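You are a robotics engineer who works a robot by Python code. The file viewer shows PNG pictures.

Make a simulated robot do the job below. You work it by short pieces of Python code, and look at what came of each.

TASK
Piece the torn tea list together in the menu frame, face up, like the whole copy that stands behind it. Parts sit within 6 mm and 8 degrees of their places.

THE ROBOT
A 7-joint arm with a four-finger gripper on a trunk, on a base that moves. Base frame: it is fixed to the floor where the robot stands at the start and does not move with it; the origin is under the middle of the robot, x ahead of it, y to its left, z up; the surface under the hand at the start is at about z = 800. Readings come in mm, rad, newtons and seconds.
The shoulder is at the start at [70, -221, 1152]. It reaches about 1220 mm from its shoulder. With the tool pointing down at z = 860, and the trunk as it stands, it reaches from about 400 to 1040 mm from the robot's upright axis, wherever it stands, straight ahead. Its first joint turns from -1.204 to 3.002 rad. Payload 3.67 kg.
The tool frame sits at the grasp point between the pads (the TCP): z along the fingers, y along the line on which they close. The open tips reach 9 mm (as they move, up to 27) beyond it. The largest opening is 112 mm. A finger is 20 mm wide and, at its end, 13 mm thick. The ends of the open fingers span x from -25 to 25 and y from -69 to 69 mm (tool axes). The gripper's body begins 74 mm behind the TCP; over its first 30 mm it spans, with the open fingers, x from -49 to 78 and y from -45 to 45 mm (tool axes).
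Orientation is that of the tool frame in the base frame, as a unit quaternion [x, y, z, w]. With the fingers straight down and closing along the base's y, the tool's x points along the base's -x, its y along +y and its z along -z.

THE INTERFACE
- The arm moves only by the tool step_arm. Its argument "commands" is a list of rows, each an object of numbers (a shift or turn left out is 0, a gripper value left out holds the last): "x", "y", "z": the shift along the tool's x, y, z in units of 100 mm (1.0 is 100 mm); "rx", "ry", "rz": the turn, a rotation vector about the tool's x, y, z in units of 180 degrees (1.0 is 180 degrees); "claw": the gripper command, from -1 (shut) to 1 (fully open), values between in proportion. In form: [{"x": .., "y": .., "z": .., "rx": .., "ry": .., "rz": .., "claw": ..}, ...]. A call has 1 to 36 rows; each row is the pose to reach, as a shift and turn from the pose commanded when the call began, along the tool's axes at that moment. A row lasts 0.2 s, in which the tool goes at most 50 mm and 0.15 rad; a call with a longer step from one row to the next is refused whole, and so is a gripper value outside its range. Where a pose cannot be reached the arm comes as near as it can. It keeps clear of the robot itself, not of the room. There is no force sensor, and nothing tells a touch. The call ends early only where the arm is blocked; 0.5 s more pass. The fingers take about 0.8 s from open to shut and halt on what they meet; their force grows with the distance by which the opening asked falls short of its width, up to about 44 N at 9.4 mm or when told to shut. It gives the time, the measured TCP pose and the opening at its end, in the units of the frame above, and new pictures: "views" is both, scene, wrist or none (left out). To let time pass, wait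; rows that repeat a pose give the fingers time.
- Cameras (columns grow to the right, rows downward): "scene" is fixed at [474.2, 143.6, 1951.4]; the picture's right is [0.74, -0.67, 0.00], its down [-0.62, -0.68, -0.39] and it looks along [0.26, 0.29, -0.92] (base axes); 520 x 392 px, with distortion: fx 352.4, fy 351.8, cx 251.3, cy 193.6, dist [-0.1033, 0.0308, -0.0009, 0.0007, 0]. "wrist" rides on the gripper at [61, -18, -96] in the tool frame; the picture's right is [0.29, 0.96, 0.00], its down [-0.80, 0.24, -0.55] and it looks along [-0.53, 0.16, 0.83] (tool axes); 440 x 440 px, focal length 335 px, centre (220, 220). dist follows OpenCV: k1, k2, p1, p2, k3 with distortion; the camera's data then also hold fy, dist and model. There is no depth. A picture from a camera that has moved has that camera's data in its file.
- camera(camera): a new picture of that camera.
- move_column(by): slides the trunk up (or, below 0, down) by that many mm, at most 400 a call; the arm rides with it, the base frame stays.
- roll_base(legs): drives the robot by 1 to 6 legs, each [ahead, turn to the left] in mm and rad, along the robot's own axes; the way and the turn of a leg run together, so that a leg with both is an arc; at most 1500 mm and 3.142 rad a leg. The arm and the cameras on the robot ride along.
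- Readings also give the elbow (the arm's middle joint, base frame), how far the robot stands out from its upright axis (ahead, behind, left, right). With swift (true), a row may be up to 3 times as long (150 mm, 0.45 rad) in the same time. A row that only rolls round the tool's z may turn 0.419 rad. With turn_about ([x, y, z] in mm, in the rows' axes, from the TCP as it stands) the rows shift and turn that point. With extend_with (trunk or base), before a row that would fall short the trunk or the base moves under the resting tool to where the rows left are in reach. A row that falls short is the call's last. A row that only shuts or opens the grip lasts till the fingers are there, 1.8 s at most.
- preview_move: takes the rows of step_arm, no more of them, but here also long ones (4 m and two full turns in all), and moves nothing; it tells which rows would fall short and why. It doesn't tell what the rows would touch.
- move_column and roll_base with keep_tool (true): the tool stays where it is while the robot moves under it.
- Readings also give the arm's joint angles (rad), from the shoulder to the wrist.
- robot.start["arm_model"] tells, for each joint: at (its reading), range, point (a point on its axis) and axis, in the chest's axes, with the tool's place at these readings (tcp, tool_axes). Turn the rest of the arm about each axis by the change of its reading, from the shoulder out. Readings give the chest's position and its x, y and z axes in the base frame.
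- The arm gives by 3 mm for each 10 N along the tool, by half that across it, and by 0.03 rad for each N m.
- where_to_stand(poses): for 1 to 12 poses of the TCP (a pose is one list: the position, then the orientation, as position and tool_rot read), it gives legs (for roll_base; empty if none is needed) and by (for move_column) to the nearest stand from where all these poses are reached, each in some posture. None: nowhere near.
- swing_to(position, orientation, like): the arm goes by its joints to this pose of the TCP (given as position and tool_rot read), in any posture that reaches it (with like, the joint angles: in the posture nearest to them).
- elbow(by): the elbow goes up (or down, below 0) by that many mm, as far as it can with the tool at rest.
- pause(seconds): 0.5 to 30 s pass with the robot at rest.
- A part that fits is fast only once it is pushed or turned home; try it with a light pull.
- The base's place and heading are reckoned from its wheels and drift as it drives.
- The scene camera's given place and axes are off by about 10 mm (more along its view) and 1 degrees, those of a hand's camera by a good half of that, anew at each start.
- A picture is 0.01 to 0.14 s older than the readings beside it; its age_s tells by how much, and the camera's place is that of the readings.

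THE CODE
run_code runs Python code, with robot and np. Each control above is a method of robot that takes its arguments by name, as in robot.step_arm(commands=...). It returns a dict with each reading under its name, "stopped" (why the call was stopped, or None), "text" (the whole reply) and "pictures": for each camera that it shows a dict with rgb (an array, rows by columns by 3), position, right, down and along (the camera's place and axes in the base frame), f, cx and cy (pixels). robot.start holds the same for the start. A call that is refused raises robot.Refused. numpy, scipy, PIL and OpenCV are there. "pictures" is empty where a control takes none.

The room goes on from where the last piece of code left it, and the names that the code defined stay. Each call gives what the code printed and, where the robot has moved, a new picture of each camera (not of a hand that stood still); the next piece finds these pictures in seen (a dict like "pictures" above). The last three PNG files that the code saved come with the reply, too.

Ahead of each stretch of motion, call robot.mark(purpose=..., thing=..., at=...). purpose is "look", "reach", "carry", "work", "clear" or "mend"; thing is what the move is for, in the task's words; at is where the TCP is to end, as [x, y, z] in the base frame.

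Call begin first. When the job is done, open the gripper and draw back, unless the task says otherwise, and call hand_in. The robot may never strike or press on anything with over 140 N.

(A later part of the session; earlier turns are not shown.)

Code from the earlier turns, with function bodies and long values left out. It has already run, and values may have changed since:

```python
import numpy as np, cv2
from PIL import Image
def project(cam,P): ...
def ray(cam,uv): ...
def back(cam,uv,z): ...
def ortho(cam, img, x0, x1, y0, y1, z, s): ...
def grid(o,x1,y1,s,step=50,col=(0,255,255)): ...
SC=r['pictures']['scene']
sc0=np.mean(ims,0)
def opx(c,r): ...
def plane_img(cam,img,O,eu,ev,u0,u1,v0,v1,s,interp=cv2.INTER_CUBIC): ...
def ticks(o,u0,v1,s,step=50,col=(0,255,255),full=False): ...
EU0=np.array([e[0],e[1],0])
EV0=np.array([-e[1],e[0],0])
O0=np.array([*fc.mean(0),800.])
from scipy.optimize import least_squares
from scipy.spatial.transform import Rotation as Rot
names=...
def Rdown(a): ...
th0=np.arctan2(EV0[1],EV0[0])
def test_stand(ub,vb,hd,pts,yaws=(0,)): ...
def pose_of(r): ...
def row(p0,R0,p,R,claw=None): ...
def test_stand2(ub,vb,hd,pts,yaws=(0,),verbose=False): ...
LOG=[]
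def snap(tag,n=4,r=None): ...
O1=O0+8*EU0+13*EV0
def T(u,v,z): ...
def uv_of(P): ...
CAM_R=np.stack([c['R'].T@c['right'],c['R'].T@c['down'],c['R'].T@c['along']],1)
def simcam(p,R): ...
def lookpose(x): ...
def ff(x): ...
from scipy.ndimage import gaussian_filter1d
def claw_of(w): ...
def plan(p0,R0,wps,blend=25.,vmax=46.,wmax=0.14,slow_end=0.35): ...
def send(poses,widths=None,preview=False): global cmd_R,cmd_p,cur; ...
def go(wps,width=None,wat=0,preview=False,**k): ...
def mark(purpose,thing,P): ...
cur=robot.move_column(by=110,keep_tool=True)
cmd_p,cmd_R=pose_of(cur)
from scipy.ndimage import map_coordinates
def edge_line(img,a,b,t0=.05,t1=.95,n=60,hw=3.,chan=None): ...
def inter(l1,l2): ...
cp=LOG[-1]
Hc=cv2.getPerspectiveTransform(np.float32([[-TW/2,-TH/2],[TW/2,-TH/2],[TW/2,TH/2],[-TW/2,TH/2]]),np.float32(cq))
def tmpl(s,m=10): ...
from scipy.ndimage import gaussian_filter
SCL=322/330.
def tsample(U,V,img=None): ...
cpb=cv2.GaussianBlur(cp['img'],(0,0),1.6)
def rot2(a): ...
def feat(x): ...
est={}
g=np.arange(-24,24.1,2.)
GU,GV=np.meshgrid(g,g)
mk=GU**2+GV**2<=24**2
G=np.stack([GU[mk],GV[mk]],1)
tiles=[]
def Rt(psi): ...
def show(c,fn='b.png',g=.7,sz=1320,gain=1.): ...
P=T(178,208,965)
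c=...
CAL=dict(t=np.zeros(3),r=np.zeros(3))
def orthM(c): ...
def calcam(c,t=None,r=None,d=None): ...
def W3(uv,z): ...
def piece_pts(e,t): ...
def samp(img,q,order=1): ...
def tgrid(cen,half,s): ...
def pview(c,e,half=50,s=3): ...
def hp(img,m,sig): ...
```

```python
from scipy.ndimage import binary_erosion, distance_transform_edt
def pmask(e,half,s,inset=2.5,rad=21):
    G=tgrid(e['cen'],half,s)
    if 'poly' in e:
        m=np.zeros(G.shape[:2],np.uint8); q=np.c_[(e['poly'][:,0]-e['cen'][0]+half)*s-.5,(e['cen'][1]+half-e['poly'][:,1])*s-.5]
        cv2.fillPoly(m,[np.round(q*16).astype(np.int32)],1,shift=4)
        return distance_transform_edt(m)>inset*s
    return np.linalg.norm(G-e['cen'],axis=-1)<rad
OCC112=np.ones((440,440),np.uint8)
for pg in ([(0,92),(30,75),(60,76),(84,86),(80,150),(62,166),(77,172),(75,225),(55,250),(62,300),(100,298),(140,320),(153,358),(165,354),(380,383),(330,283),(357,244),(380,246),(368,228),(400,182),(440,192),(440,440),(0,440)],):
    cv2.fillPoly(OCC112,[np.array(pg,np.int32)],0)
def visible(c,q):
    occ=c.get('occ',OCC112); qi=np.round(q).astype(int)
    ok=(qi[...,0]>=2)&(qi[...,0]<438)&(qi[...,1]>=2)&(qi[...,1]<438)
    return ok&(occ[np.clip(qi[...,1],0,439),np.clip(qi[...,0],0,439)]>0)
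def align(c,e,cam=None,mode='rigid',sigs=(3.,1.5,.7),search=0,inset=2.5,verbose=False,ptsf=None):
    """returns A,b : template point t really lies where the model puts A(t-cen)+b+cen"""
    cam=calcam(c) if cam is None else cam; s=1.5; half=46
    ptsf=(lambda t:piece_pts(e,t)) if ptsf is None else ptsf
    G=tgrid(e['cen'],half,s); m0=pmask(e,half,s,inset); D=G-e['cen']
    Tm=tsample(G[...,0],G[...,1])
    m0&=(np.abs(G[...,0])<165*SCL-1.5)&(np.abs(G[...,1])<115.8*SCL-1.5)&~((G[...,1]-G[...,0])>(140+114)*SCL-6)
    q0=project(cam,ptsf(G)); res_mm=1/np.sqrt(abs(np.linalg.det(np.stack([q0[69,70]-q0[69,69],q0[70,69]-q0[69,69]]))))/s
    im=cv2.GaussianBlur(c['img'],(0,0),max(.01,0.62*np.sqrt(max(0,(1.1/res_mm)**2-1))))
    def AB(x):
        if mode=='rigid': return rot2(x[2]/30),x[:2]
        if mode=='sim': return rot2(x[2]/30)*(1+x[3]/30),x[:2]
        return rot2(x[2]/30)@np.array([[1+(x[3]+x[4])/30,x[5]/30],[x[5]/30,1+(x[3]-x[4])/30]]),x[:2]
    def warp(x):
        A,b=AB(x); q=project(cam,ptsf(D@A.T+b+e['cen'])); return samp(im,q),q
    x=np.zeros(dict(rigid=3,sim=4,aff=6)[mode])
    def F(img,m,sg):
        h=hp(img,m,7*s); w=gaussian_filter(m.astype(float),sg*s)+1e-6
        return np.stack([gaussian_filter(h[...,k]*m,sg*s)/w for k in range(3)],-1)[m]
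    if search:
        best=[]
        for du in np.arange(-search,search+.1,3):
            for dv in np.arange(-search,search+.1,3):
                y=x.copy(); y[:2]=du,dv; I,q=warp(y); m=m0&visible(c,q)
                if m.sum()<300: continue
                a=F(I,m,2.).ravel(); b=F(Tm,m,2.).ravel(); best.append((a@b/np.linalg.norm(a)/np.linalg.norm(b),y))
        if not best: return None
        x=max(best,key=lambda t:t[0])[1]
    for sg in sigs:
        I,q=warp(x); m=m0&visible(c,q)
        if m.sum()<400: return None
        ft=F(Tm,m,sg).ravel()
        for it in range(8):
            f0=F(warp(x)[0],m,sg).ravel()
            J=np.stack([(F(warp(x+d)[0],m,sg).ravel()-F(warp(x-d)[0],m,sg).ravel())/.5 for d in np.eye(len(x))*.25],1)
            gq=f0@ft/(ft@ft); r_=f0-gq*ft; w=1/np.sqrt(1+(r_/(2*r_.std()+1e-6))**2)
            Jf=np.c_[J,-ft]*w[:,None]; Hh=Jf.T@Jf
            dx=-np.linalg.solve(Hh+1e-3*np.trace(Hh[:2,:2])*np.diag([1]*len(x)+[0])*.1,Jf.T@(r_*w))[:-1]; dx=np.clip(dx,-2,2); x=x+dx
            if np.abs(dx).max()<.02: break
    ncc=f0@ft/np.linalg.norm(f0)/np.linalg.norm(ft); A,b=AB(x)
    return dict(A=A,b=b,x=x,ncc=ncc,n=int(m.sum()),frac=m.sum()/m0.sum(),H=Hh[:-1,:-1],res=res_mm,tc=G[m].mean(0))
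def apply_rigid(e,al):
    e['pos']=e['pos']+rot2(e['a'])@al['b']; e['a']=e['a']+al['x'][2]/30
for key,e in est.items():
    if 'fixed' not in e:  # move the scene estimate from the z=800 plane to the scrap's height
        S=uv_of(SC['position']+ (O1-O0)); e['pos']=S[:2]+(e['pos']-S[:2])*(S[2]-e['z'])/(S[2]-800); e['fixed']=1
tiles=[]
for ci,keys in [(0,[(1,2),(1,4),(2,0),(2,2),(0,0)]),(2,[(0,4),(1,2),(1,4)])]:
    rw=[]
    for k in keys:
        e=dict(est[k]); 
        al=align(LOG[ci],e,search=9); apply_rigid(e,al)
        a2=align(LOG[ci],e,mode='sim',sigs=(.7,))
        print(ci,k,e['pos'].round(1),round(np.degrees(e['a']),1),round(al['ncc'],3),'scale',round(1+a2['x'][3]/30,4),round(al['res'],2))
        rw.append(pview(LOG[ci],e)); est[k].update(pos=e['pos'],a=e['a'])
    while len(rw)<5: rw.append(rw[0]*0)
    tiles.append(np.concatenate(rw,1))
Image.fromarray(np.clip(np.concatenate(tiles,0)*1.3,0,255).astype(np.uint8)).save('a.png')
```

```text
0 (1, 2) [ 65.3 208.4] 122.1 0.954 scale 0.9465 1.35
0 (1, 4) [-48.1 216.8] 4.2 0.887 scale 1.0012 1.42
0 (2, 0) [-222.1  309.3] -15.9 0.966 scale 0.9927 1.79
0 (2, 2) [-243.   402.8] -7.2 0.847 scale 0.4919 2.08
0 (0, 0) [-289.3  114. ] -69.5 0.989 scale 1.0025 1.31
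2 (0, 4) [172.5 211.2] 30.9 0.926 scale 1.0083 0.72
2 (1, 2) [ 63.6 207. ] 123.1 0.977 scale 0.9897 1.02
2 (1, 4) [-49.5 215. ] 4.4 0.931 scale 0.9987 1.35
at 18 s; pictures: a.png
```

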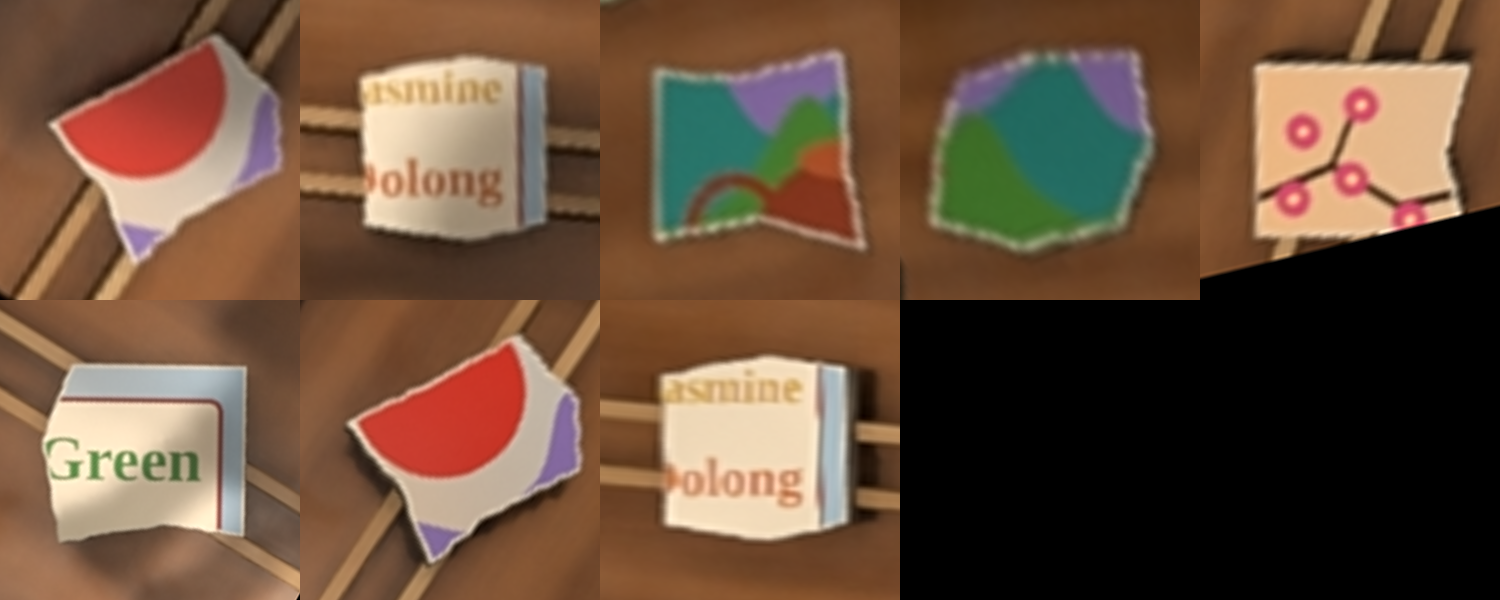

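```python
def tile2t(k,pts,c0): pts=np.array(pts,float); return est[k]['cen']+np.c_[(pts[:,0]-c0[0])/3,(c0[1]-pts[:,1])/3]
sp={(0,0):[(42,42),(268,45),(243,135),(262,222),(150,215),(45,220)],
(0,1):[(360,45),(520,45),(521,140),(522,235),(430,215),(352,218),(330,145)],
(0,2):[(607,38),(820,38),(805,130),(815,228),(715,228),(612,235),(608,135)],
(0,3):[(905,42),(1120,42),(1098,135),(1115,228),(1005,200),(895,222),(888,130)],
(1,0):[(50,312),(160,310),(268,310),(235,385),(240,475),(140,492),(45,490)],
(1,1):[(352,303),(440,310),(520,322),(547,410),(543,498),(430,485),(330,468),(317,380)],
(1,3):[(890,312),(1000,287),(1103,310),(1108,390),(1107,475),(1005,497),(886,462),(915,390)],
(2,1):[(332,555),(435,580),(543,585),(520,660),(515,740),(435,738),(352,758),(338,655)],
(2,3):[(900,557),(1015,592),(1120,562),(1103,660),(1115,760),(1005,758),(893,745),(915,655)],
(3,1):[(345,852),(430,840),(510,838),(537,925),(507,1012),(302,1012),(315,930)],
(3,2):[(600,833),(705,857),(808,828),(832,915),(803,1010),(600,1010),(632,915)],
(3,3):[(888,833),(1005,850),(1115,852),(1135,925),(1112,1012),(888,1012),(915,920)],
(3,4):[(1205,850),(1300,828),(1398,828),(1398,1010),(1205,1010),(1220,930)]}
for k,v in sp.items(): est[k]['poly']=tile2t(k,v,(k[1]*288+144,k[0]*264+132))
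wp={(1,4):[(61,76),(168,56),(246,66),(246,226),(166,240),(63,226),(60,150)],
(2,0):[(54,69),(140,75),(241,50),(248,150),(266,249),(162,220),(56,241)],
(2,2):[(58,75),(145,52),(238,52),(254,145),(225,228),(125,252),(30,224),(38,140)],
(0,4):[(73,66),(246,66),(246,236),(160,226),(59,241),(43,140)],
(0,0):[(56,64),(270,64),(248,150),(266,238),(160,234),(56,236)],
(1,2):[(47,123),(130,80),(218,35),(275,90),(280,170),(190,205),(131,264),(105,185)]}
for k,v in wp.items(): est[k]['poly']=tile2t(k,v,(150,150))
def repose(e,pos,a):
    w=(e['poly']-e['cen'])@rot2(e['a']).T+e['pos']; e['pos']=np.array(pos,float); e['a']=a; e['poly']=(w-e['pos'])@rot2(a)+e['cen']
e=est[(1,2)]; sc_=np.array([-3.3,47.])-e['cen']; wc=rot2(e['a'])@sc_+e['pos']; a=np.radians(151); repose(e,wc-rot2(a)@sc_,a)
for it in range(2):
    al=align(LOG[2],e,inset=2.5); repose(e,e['pos']+rot2(e['a'])@al['b'],e['a']+al['x'][2]/30); print(al['x'],al['ncc'])
est[(2,4)]['poly']=est[(2,4)]['cen']+np.array([(-31,28),(0,24),(32,27),(32,-27),(0,-28),(-30,-33),(-34,0)],float)
est[(3,0)]['poly']=est[(3,0)]['cen']+np.array([(-32,24),(2,31),(37,21),(28,0),(22,-28),(-32,-28)],float)
SCc=dict(SC); SCc['position']=SC['position']+(O1-O0); SCc['img']=sc0; SCc['occ']=np.ones((440,440),np.uint8)
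def draw_poly(im,e,half=50,s=3,col=(0,255,0),poly=None):
    poly=e['poly'] if poly is None else poly
    im=np.ascontiguousarray(np.clip(im,0,255).astype(np.uint8)); q=np.c_[(poly[:,0]-e['cen'][0]+half)*s-.5,(e['cen'][1]+half-poly[:,1])*s-.5]
    cv2.polylines(im,[np.round(q*16).astype(np.int32)],True,col,1,cv2.LINE_AA,shift=4); return im
tiles=[]
for r_ in range(4):
    rw=[]
    for c_ in range(5):
        e=est[(r_,c_)]
        if (r_,c_) in wp:
            c=LOG[2] if (r_,c_) in[(0,4),(1,2),(1,4)] else LOG[0]; im=pview(c,e)*1.2
        else:
            q=project(SCc,piece_pts(e,tgrid(e['cen'],50,3))).astype(np.float32); im=cv2.remap(sc0,q[...,0],q[...,1],cv2.INTER_CUBIC)
        rw.append(draw_poly(im,e))
    tiles.append(np.concatenate(rw,1))
Image.fromarray(np.concatenate(tiles,0)).save('a.png')
def overview(fn='b.png',s=4):
    us=-170+(np.arange(340*s)+.5)/s; vs=122-(np.arange(244*s)+.5)/s; U,V=np.meshgrid(us,vs)
    im=np.ascontiguousarray(np.clip(tsample(U,V)*1.1,0,255).astype(np.uint8))
    for k,e in est.items():
        q=np.c_[(e['poly'][:,0]+170)*s-.5,(122-e['poly'][:,1])*s-.5]
        cv2.polylines(im,[np.round(q*16).astype(np.int32)],True,(0,255,0) if (k[0]+k[1])%2 else (255,255,255),1,cv2.LINE_AA,shift=4)
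    Image.fromarray(im).save(fn)
overview()
```

```text
[-0.53517557 -0.29607675 -0.75535233] 0.9678756124846758
[-0.34977745 -0.09699728 -0.55609611] 0.9666701113060416
at 18 s; pictures: a.png, b.png
```

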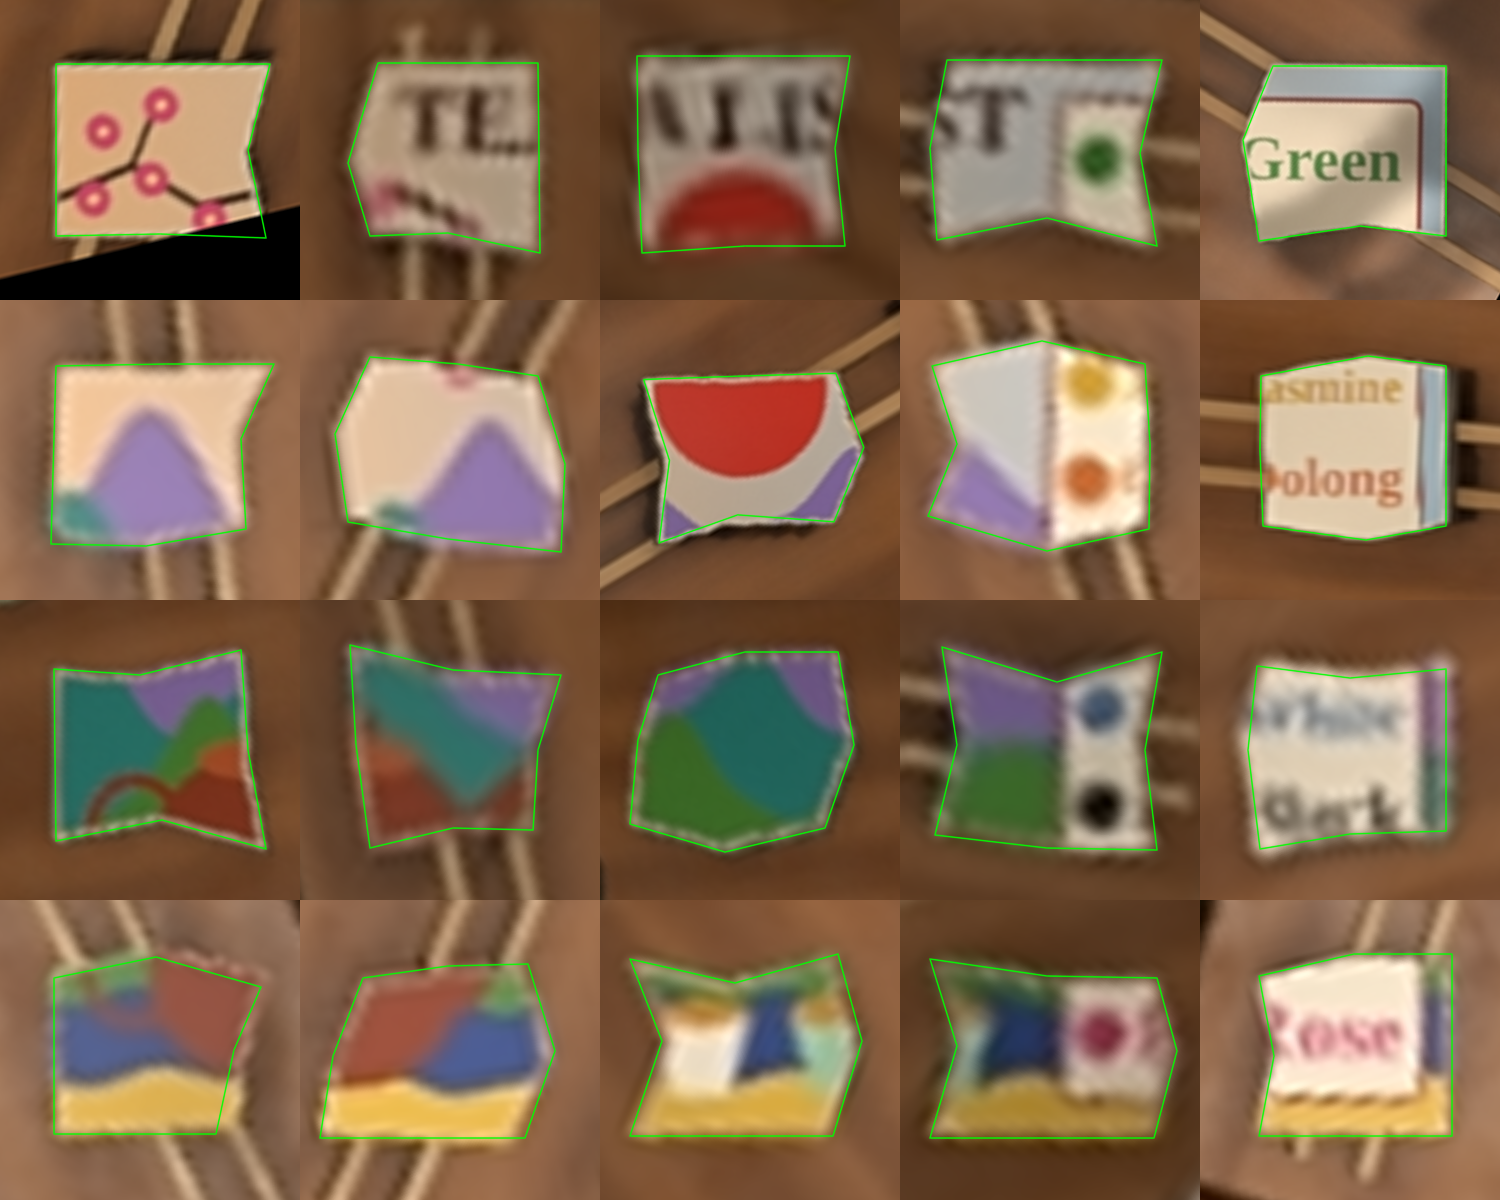

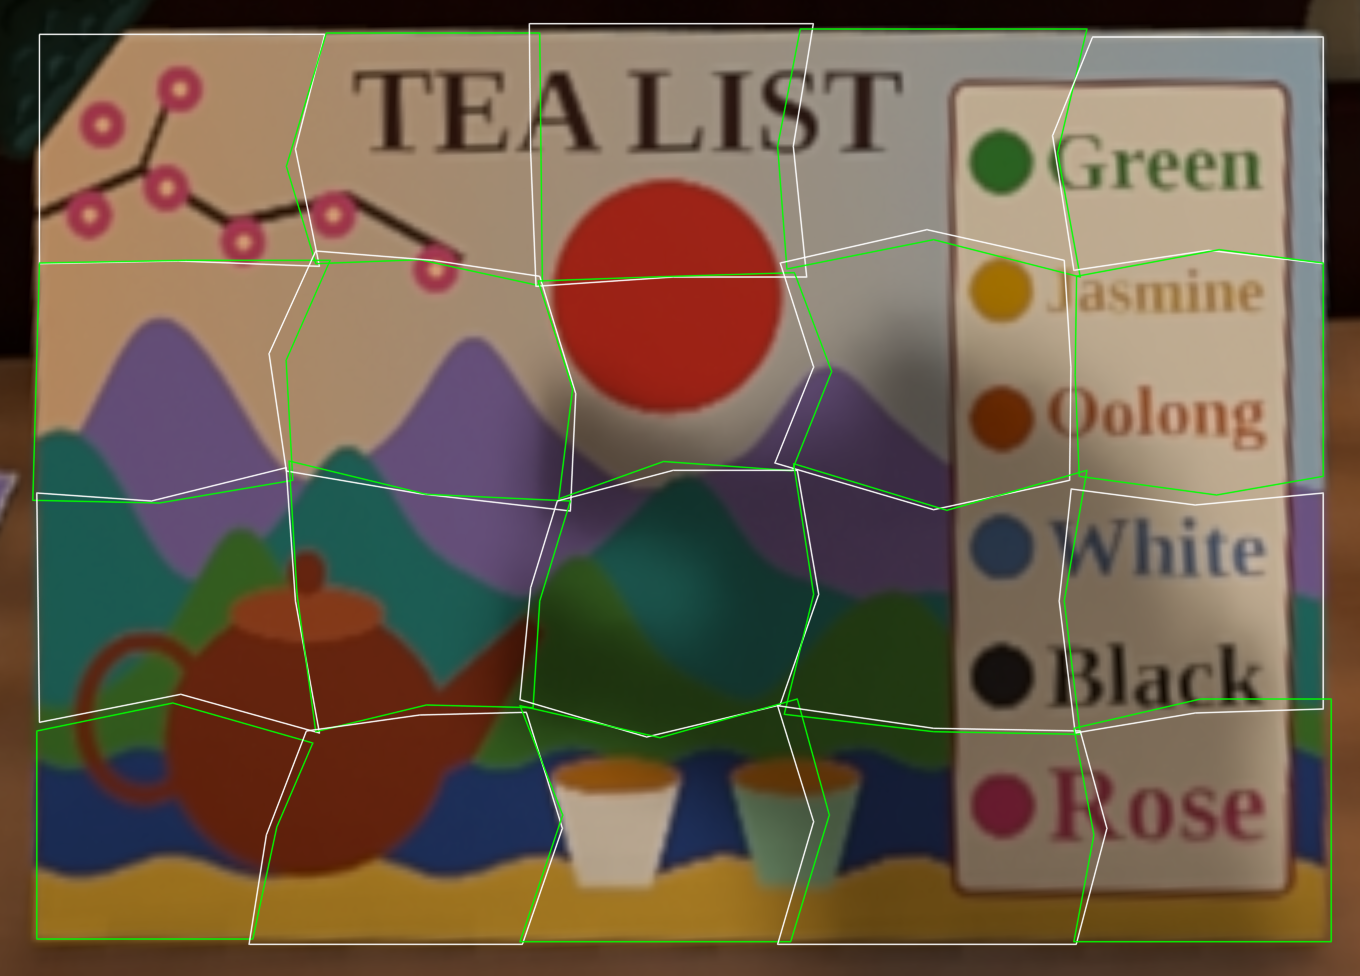

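```python
_snap=snap
def snap(tag,n=4):
    c=_snap(tag,n); c['cmd_p']=cmd_p.copy(); c['cmd_R']=cmd_R.copy(); return c
LOG[2]['cmd_p']=cmd_p.copy(); LOG[2]['cmd_R']=cmd_R.copy()
e=est[(0,4)]; gt=np.array([129,84.4]); P=piece_pts(e,gt); P[2]=862
go([(P,Rt(e['a']+np.pi/2))],width=78)
c=snap('green2',6); show(c)
print(c['R'].T@(c['position']-c['tcp']))
```

```text
t 20.4 n 8 uvz [172.8 211.4 862.2] err [0.4 0.1 0.2] rot err [ 0.0037 -0.0016 -0.0028] w 77.8 stopped None
[ 61.67691162 -16.00637524 -98.73937677]
at 20 s; pictures: scene, wrist, b.png
```

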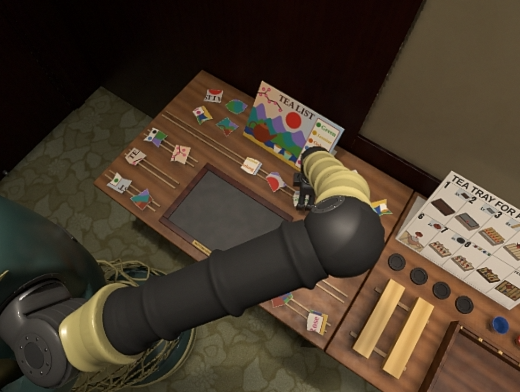

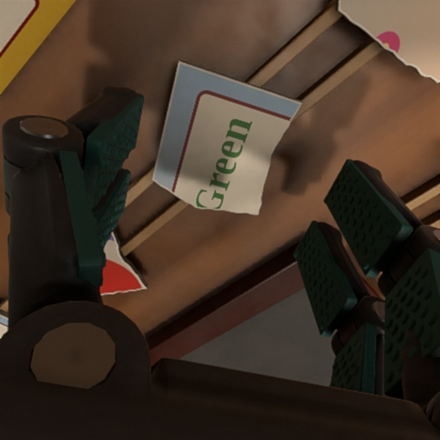

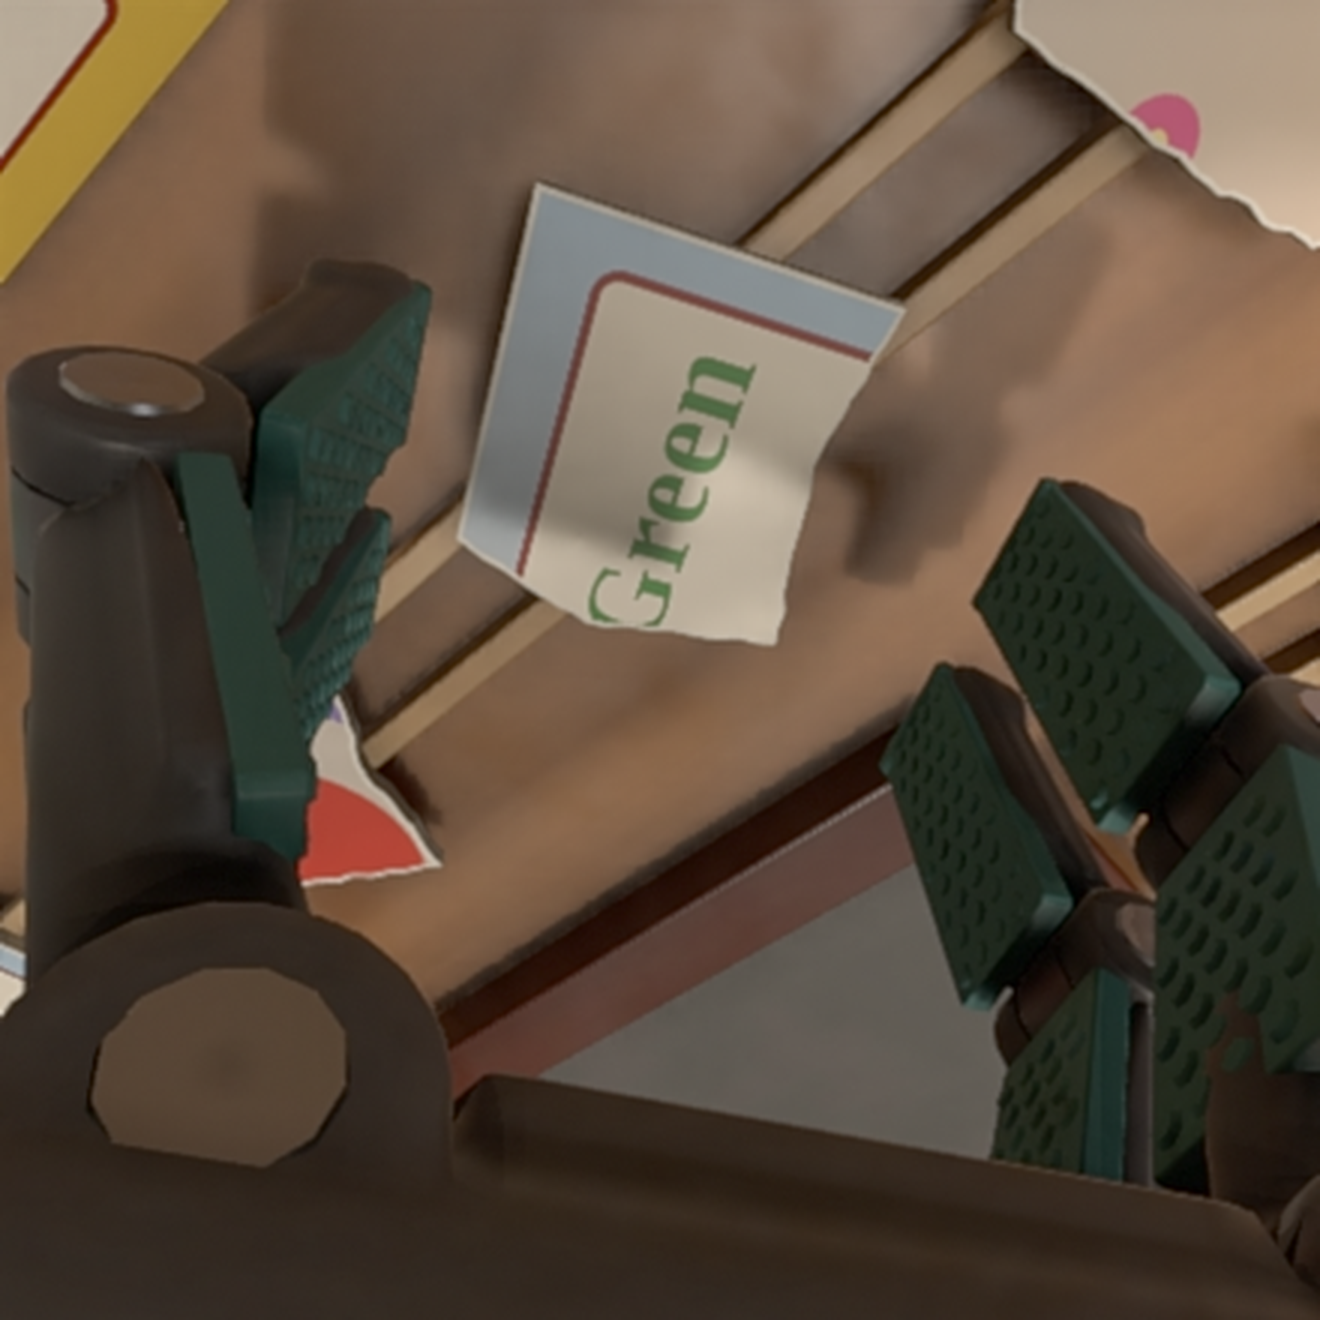

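```python
def crop(img,x0,y0,w,h,s=8,g=.5,gain=1.6,step=10):
    a=np.clip(255*(np.clip(gain*img[y0:y0+h,x0:x0+w],0,255)/255)**g,0,255).astype(np.uint8)
    a=cv2.resize(a,None,fx=s,fy=s,interpolation=cv2.INTER_CUBIC)
    for x in range(int(np.ceil(x0/step)*step),x0+w,step):
        X=int((x-x0+.5)*s); cv2.line(a,(X,0),(X,8),(255,255,0),1); cv2.putText(a,str(x),(X-12,20),0,.4,(255,255,0),1)
    for y in range(int(np.ceil(y0/step)*step),y0+h,step):
        Y=int((y-y0+.5)*s); cv2.line(a,(0,Y),(8,Y),(255,255,0),1); cv2.putText(a,str(y),(10,Y+4),0,.4,(255,255,0),1)
    return a
Image.fromarray(np.concatenate([crop(LOG[3]['img'],80,80,80,160,7),crop(LOG[3]['img'],280,140,140,160,7)],1)).save('a.png')
Image.fromarray(np.concatenate([crop(LOG[2]['img'],20,70,80,160,7),crop(LOG[2]['img'],300,170,140,160,7)],1)).save('b.png')
```

```text
at 20 s; pictures: a.png, b.png
```

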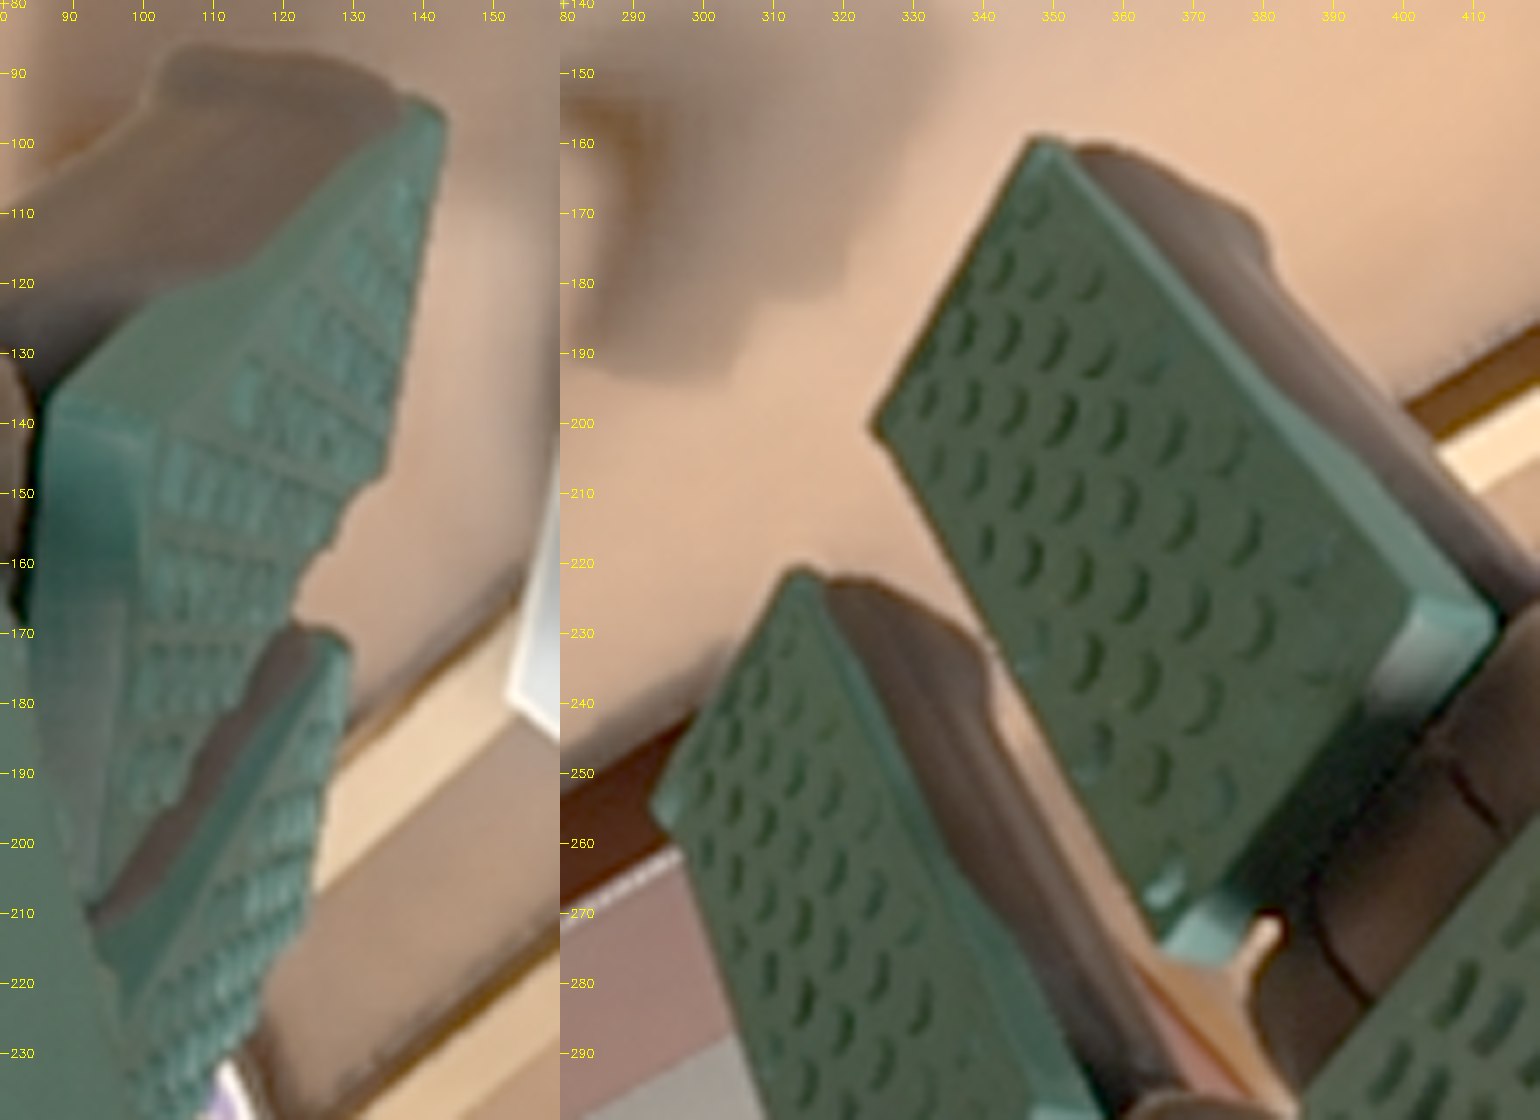

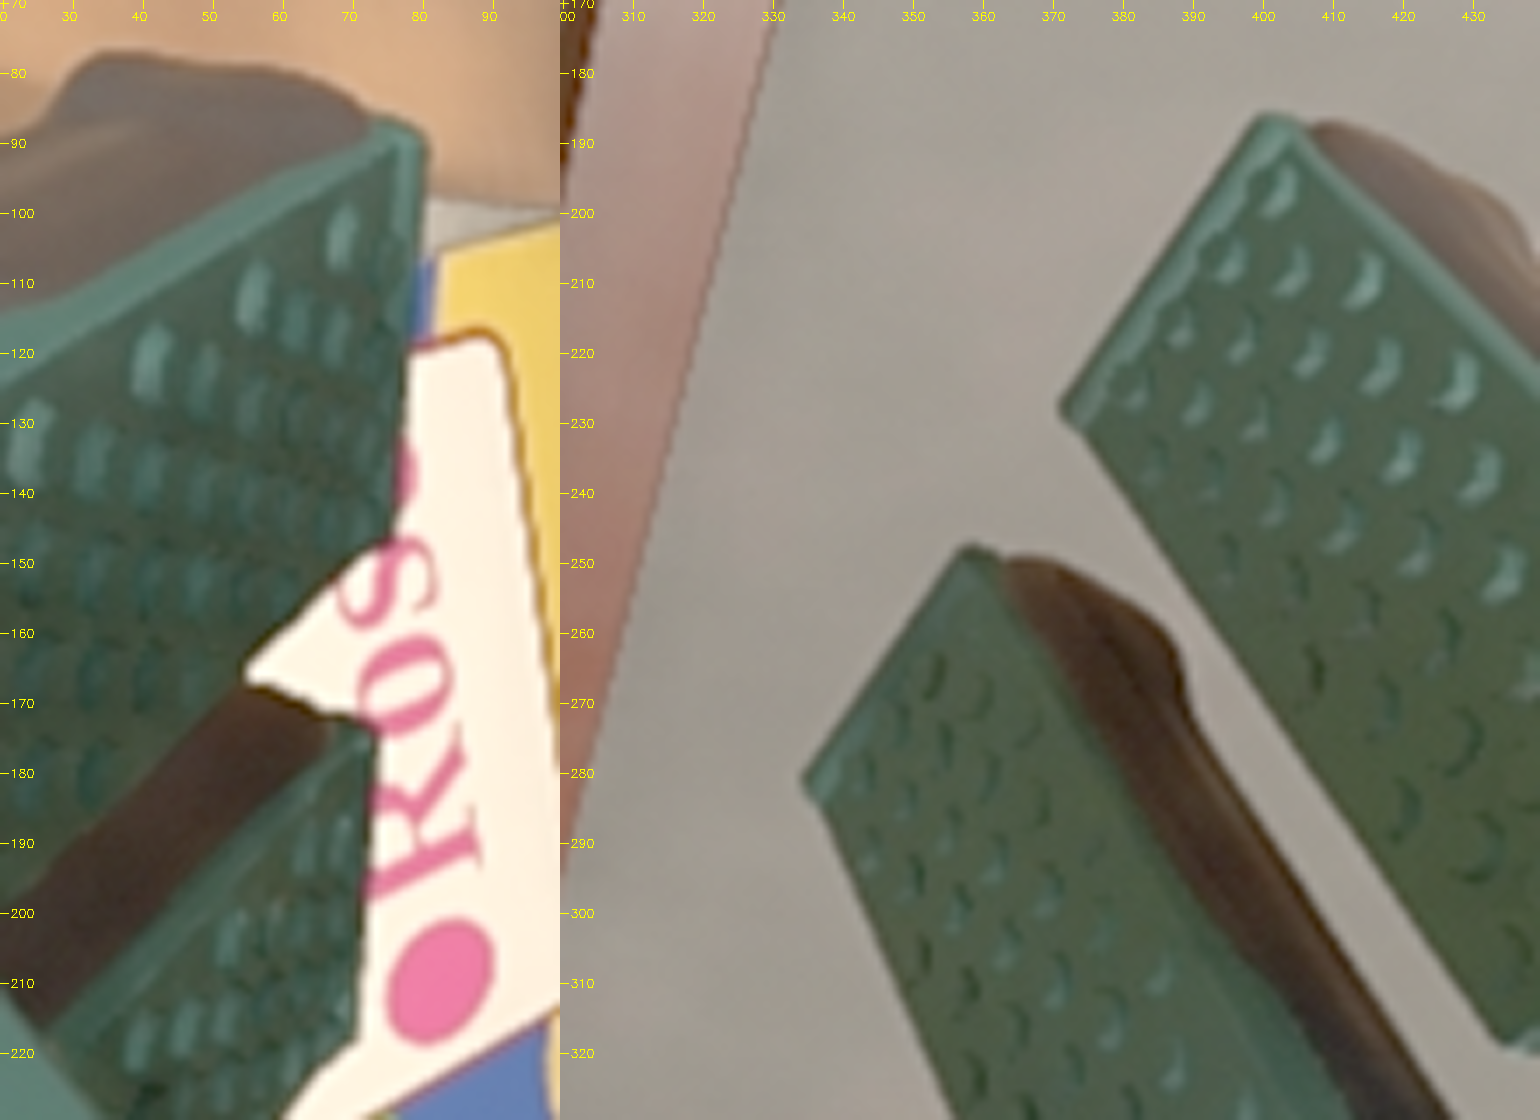

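```python
TIPS={77.8:[(143.5,96.5),(134.5,147.5),(130,172.5),(123,212),(346.8,159.3),(323.5,200.5),(312,221.3),(292.3,254.7)],
112.1:[(80.7,89.5),(76,146.5),(73.5,173.5),(70.5,218),(399,186.3),(370.7,227.7),(356.3,248),(334,281)]}
def toolcam(t,r):
    M=CAM_Ro@Rot.from_rotvec(r).as_matrix(); return dict(position=np.array(t,float),right=M[:,0],down=M[:,1],along=M[:,2],f=335.2,cx=219.5,cy=219.5)
CAM_Ro=Rot.from_matrix(np.array([c['R'].T@orthM(c) for c in LOG])).mean().as_matrix(); print(CAM_Ro.T.round(4))
def tip_pts(w,z,xo,xi,dy): return np.array([(x,sg*(w/2+dy),z) for sg in(-1,1) for x in(xo,xi,-xi,-xo)])
def f(x):
    cam=toolcam(x[:3],x[3:6]); o=[]
    o.append((project(cam,tip_pts(77.8,x[6],x[7],x[8],x[9]))-TIPS[77.8]).ravel())
    o.append((project(cam,tip_pts(112.1,9,x[7],x[8],x[9]))-TIPS[112.1]).ravel())
    return np.concatenate(o)
q=least_squares(f,[61,-18,-96,0,0,0,19,25,5,0]); print(q.x.round(4),q.fun.round(1)); 
print(np.sqrt(np.diag(np.linalg.inv(q.jac.T@q.jac)))*.5)
for ci,keys in [(3,[(0,4)]),(2,[(0,4),(1,4),(1,2)]),(0,[(0,0),(2,0),(1,4),(1,2)])]:
  for k in keys:
    e=dict(est[k]); c=LOG[ci]
    if ci==3: c['occ']=np.ones((440,440),np.uint8)
    al=align(c,e,search=3); apply_rigid(e,al); a2=align(c,e,mode='aff',sigs=(.7,))
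    print(ci,k,e['pos'].round(1),round(np.degrees(e['a']),1),round(a2['ncc'],3),(a2['x'][3:]/30).round(4))
```

```text
[[ 0.2882  0.9576  0.0013]
 [-0.7974  0.2407 -0.5534]
 [-0.5302  0.1585  0.8329]]
[ 6.01079e+01 -2.32600e+01 -9.80000e+01 -5.80000e-03  9.40000e-03
 -6.60000e-03  2.09401e+01  2.46262e+01  5.34690e+00  1.50900e-01] [ 0.1 -0.  -0.1 -0.  -0.  -0.2 -0.2  0.  -0.3  0.2 -0.3  0.4 -0.4  0.1
  0.7 -0.3 -0.2 -0.4  0.   0.1  0.4  0.7 -0.  -0.3  0.3 -0.2 -0.1  0.
  0.2  0.1 -0.1 -0.1]
[0.6674206  0.76998847 0.86349965 0.00559746 0.00534434 0.00149657
 0.28255452 0.17663594 0.08239222 0.33293685]
3 (0, 4) [176.  211.7] 30.0 0.849 [0.0094 0.0051 0.0044]
2 (0, 4) [172.5 211.3] 30.2 0.901 [0.0084 0.0006 0.0039]
2 (1, 4) [-49.4 215. ] 4.4 0.908 [ 0.0047 -0.0004  0.0042]
2 (1, 2) [ 57.1 211.8] 147.7 0.98 [-0.0225  0.0193 -0.0026]
0 (0, 0) [-289.3  114. ] -69.6 0.985 [ 0.0009  0.0008 -0.0019]
0 (2, 0) [-222.2  309.5] -16.0 0.923 [-0.0707  0.0063  0.0214]
0 (1, 4) [-48.1 216.6] 4.2 0.909 [0.0004 0.0025 0.0037]
0 (1, 2) [ 58.4 213.5] 147.9 0.951 [-0.0298  0.0238  0.0032]
at 20 s; pictures: none, as the robot has not moved
```

```python
MT=q.x[:3].copy(); MR=q.x[3:6].copy()
Image.fromarray(np.concatenate([crop(LOG[2]['img'],300,80,70,70,10,g=.6),crop(LOG[2]['img'],250,340,70,70,10,g=.6)],1)).save('a.png')
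Image.fromarray(np.concatenate([crop(LOG[0]['img'],10,10,70,70,10,g=.6),crop(LOG[0]['img'],290,85,70,70,10,g=.6)],1)).save('b.png')
Image.fromarray(np.concatenate([crop(LOG[3]['img'],240,60,70,70,10,g=.8,gain=1.2),crop(LOG[3]['img'],100,240,70,70,10,g=.8,gain=1.2)],1)).save('c.png')
```

```text
at 20 s; pictures: a.png, b.png, c.png
```

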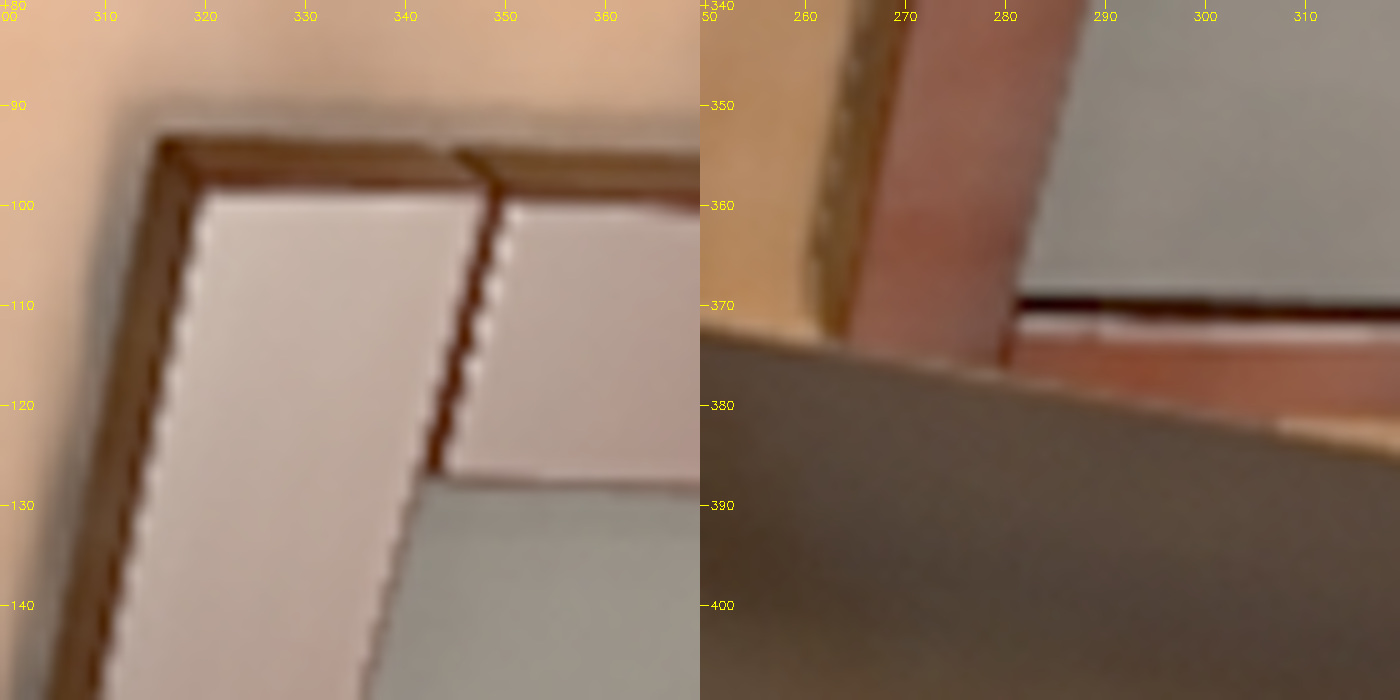

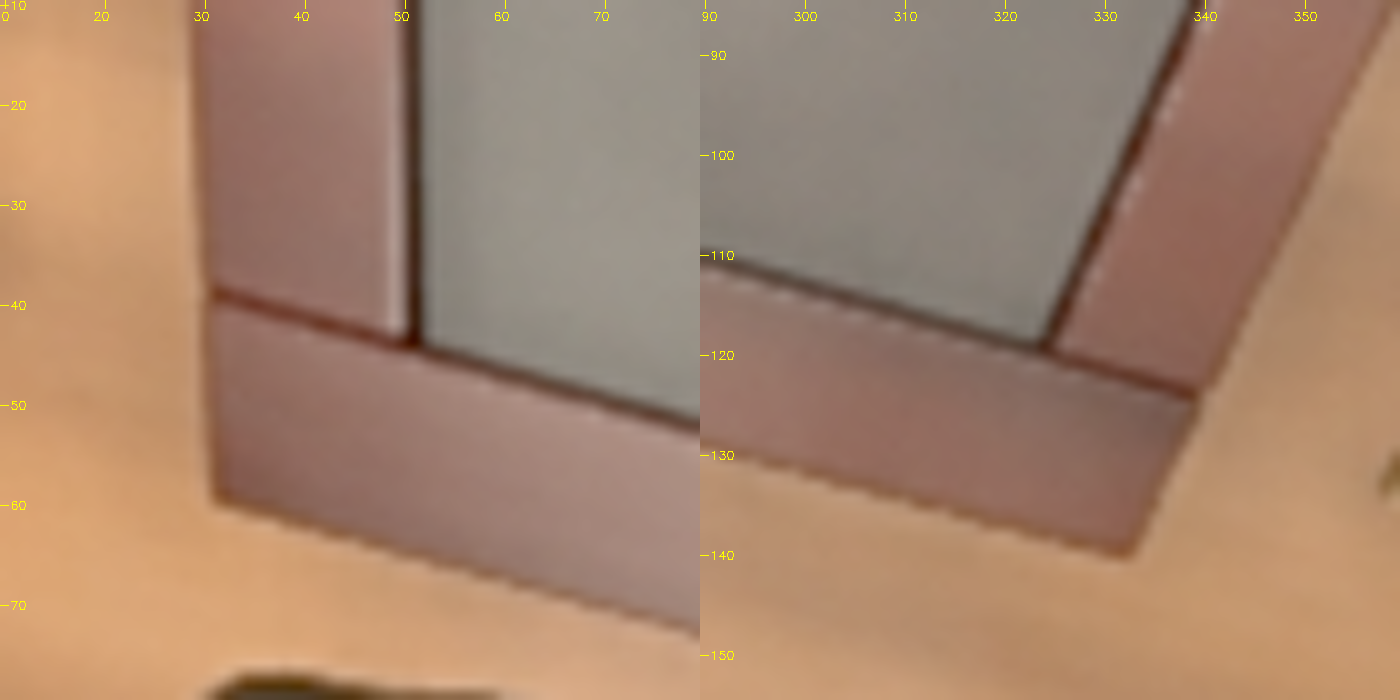

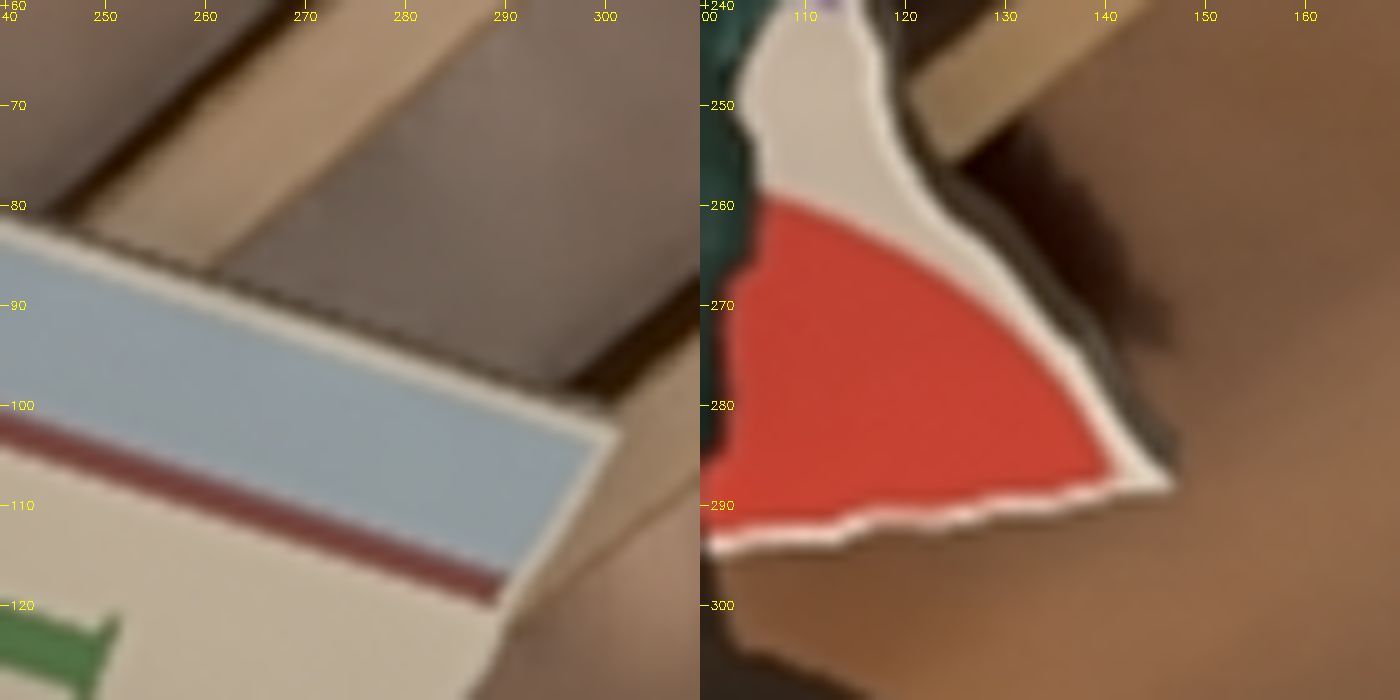

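```python
def tipz(w): return 27-(63.3-np.sqrt(63.3**2-(w/2-11.8)**2))
def occ_for(w,cam=None):
    tc=toolcam(MT,MR); occ=np.ones((440,440),np.uint8); zt=tipz(w)
    cv2.fillPoly(occ,[np.array([(0,322),(40,300),(100,298),(140,320),(153,356),(165,354),(440,388),(440,440),(0,440)],np.int32)],0)
    for sg in(-1,1):
        for xa,xb in((4.5,25.5),(-25.5,-4.5)):
            pts=[(x,sg*(w/2+y),z) for x in(xa,xb) for y,z in((-.5,zt+.5),(12,zt+.5),(-.5,zt-42),(22,zt-36),(22,zt-58),(3,zt-58))]
            h=cv2.convexHull(np.round(project(tc,np.array(pts))).astype(np.int32)); cv2.fillPoly(occ,[h],0)
            pts=[(x,sg*y,z) for x in(xa,xb) for y,z in((w/2+3,zt-50),(w/2+22,zt-45),(12,-70),(35,-70))]
            h=cv2.convexHull(np.round(project(tc,np.array(pts))).astype(np.int32)); cv2.fillPoly(occ,[h],0)
    return cv2.erode(occ,np.ones((5,5),np.uint8))
def toolpose(c,d=None):
    d=c.get('d',np.zeros(6)) if d is None else d
    return c['tcp']+d[:3],Rot.from_rotvec(d[3:]).as_matrix()@c['R']
def calcam(c,mt=None,mr=None,d=None):
    mt=MT if mt is None else mt; mr=MR if mr is None else mr
    p,R=toolpose(c,d); M=R@CAM_Ro@Rot.from_rotvec(mr).as_matrix()
    return dict(position=p+R@mt,right=M[:,0],down=M[:,1],along=M[:,2],f=335.2,cx=219.5,cy=219.5)
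for c in LOG: c['occ']=occ_for(c['width'])
# frame: u,v,angle,half inner w,h, rim width, z floor, z rim, z table
FR=np.array([0,0,0,164,114,22,807,811,800.])
def fpt(F,a,z): return W3(np.asarray(a,float)@rot2(F[2]).T+F[:2],z)
def fedge(F,side,kind,t,wall):
    n=np.array([(1,0),(0,1),(-1,0),(0,-1)][side],float); d=np.array([-n[1],n[0]])
    h=F[3] if side%2==0 else F[4]
    if kind=='out': h=h+F[5]
    z=(F[6] if kind=='in' else F[8]) if wall else F[7]
    return fpt(F,n*h+np.asarray(t)[...,None]*d,z)
def frame_obs(c,hw=3.,skip=None):
    cam=calcam(c); cu=rot2(-FR[2])@(uv_of(cam['position'])[:2]-FR[:2]); L=np.log(cv2.GaussianBlur(c['img'],(0,0),.6)+8); out=[]
    for side in range(4):
        n=np.array([(1,0),(0,1),(-1,0),(0,-1)][side],float); hl=FR[4] if side%2==0 else FR[3]; h=FR[3] if side%2==0 else FR[4]
        for kind in('in','out'):
            wall=(cu@n<h) if kind=='in' else (cu@n>h+FR[5])
            ts=np.arange(-hl+6,hl-5,5.); P=fedge(FR,side,kind,ts,wall)
            ok=(P-cam['position'])@cam['along']>40; 
            if ok.sum()<3: continue
            ts=ts[ok];P=P[ok]; q=project(cam,P); q2=project(cam,fedge(FR,side,kind,ts+1,wall)); F2=FR.copy(); F2[3:5]+=1; q3=project(cam,fedge(F2,side,kind,ts,wall))
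            tg=q2-q; tg/=np.linalg.norm(tg,axis=1)[:,None]; nn=np.c_[-tg[:,1],tg[:,0]]; nn*=np.sign(np.sum(nn*(q3-q),1))[:,None]
            ok=visible(c,q+nn*(hw+1))&visible(c,q-nn*(hw+1))&(np.linalg.norm(P-cam['position'],axis=1)<480)
            if skip is not None: ok&=~skip(side,kind,ts,q)
            if ok.sum()<5: continue
            s=np.arange(-hw-1,hw+1.01,.2); T_=[];Q=[];N=[]
            for t,a,b,tt in zip(ts[ok],q[ok],nn[ok],tg[ok]):
                pr=np.mean([samp(L,a+s[:,None]*b+k*tt) for k in(-2,-1,0,1,2)],0); g=np.gradient(gaussian_filter1d(pr,2,axis=0),axis=0)*5
                if wall: sc=-g.mean(1) if kind=='in' else g.mean(1)
                else: sc=(g[:,0]-g[:,1]) if kind=='in' else (g[:,1]-.5*g[:,2])
                i=sc[5:-5].argmax()+5
                if 5<i<len(s)-6 and sc[i]>(.06 if wall else .025): T_.append(t);Q.append(a+s[i]*b);N.append(b)
            if len(T_)>=5: out.append(dict(side=side,kind=kind,wall=wall,t=np.array(T_),q=np.array(Q),n=np.array(N)))
    return out
def piece_obs(c,k,e,search=3,mode='aff',inset=3.):
    e=dict(e); al=align(c,e,search=search,inset=inset)
    if al is None or al['frac']<.25: return None
    apply_rigid(e,al); a2=align(c,e,mode=mode,sigs=(.7,),inset=inset)
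    if a2 is None: return None
    t=a2['tc']+np.array([(-1,-1),(1,-1),(1,1),(-1,1)])*15*np.sqrt(a2['frac'])
    q=project(calcam(c),piece_pts(e,(t-e['cen'])@a2['A'].T+a2['b']+e['cen']))
    return dict(k=k,t=t,q=q,ncc=a2['ncc'],frac=a2['frac'],e=e,res=a2['res'])
ims=[]
for ci in (0,2,3):
    c=LOG[ci]; c['fo']=frame_obs(c,hw=6.)
    im=np.clip(255*(c['img']/255)**.7,0,255)*(.6+.4*c['occ'][...,None]); im=cv2.resize(im.astype(np.uint8),None,fx=1.5,fy=1.5)
    for o in c['fo']:
        for a in o['q']: cv2.circle(im,tuple(int(x) for x in (a+.5)*1.5),1,(0,255,0) if o['wall'] else (255,255,0),-1)
    ims.append(im)
Image.fromarray(np.concatenate(ims,1)).save('a.png')
```

```text
at 20 s; pictures: a.png
```

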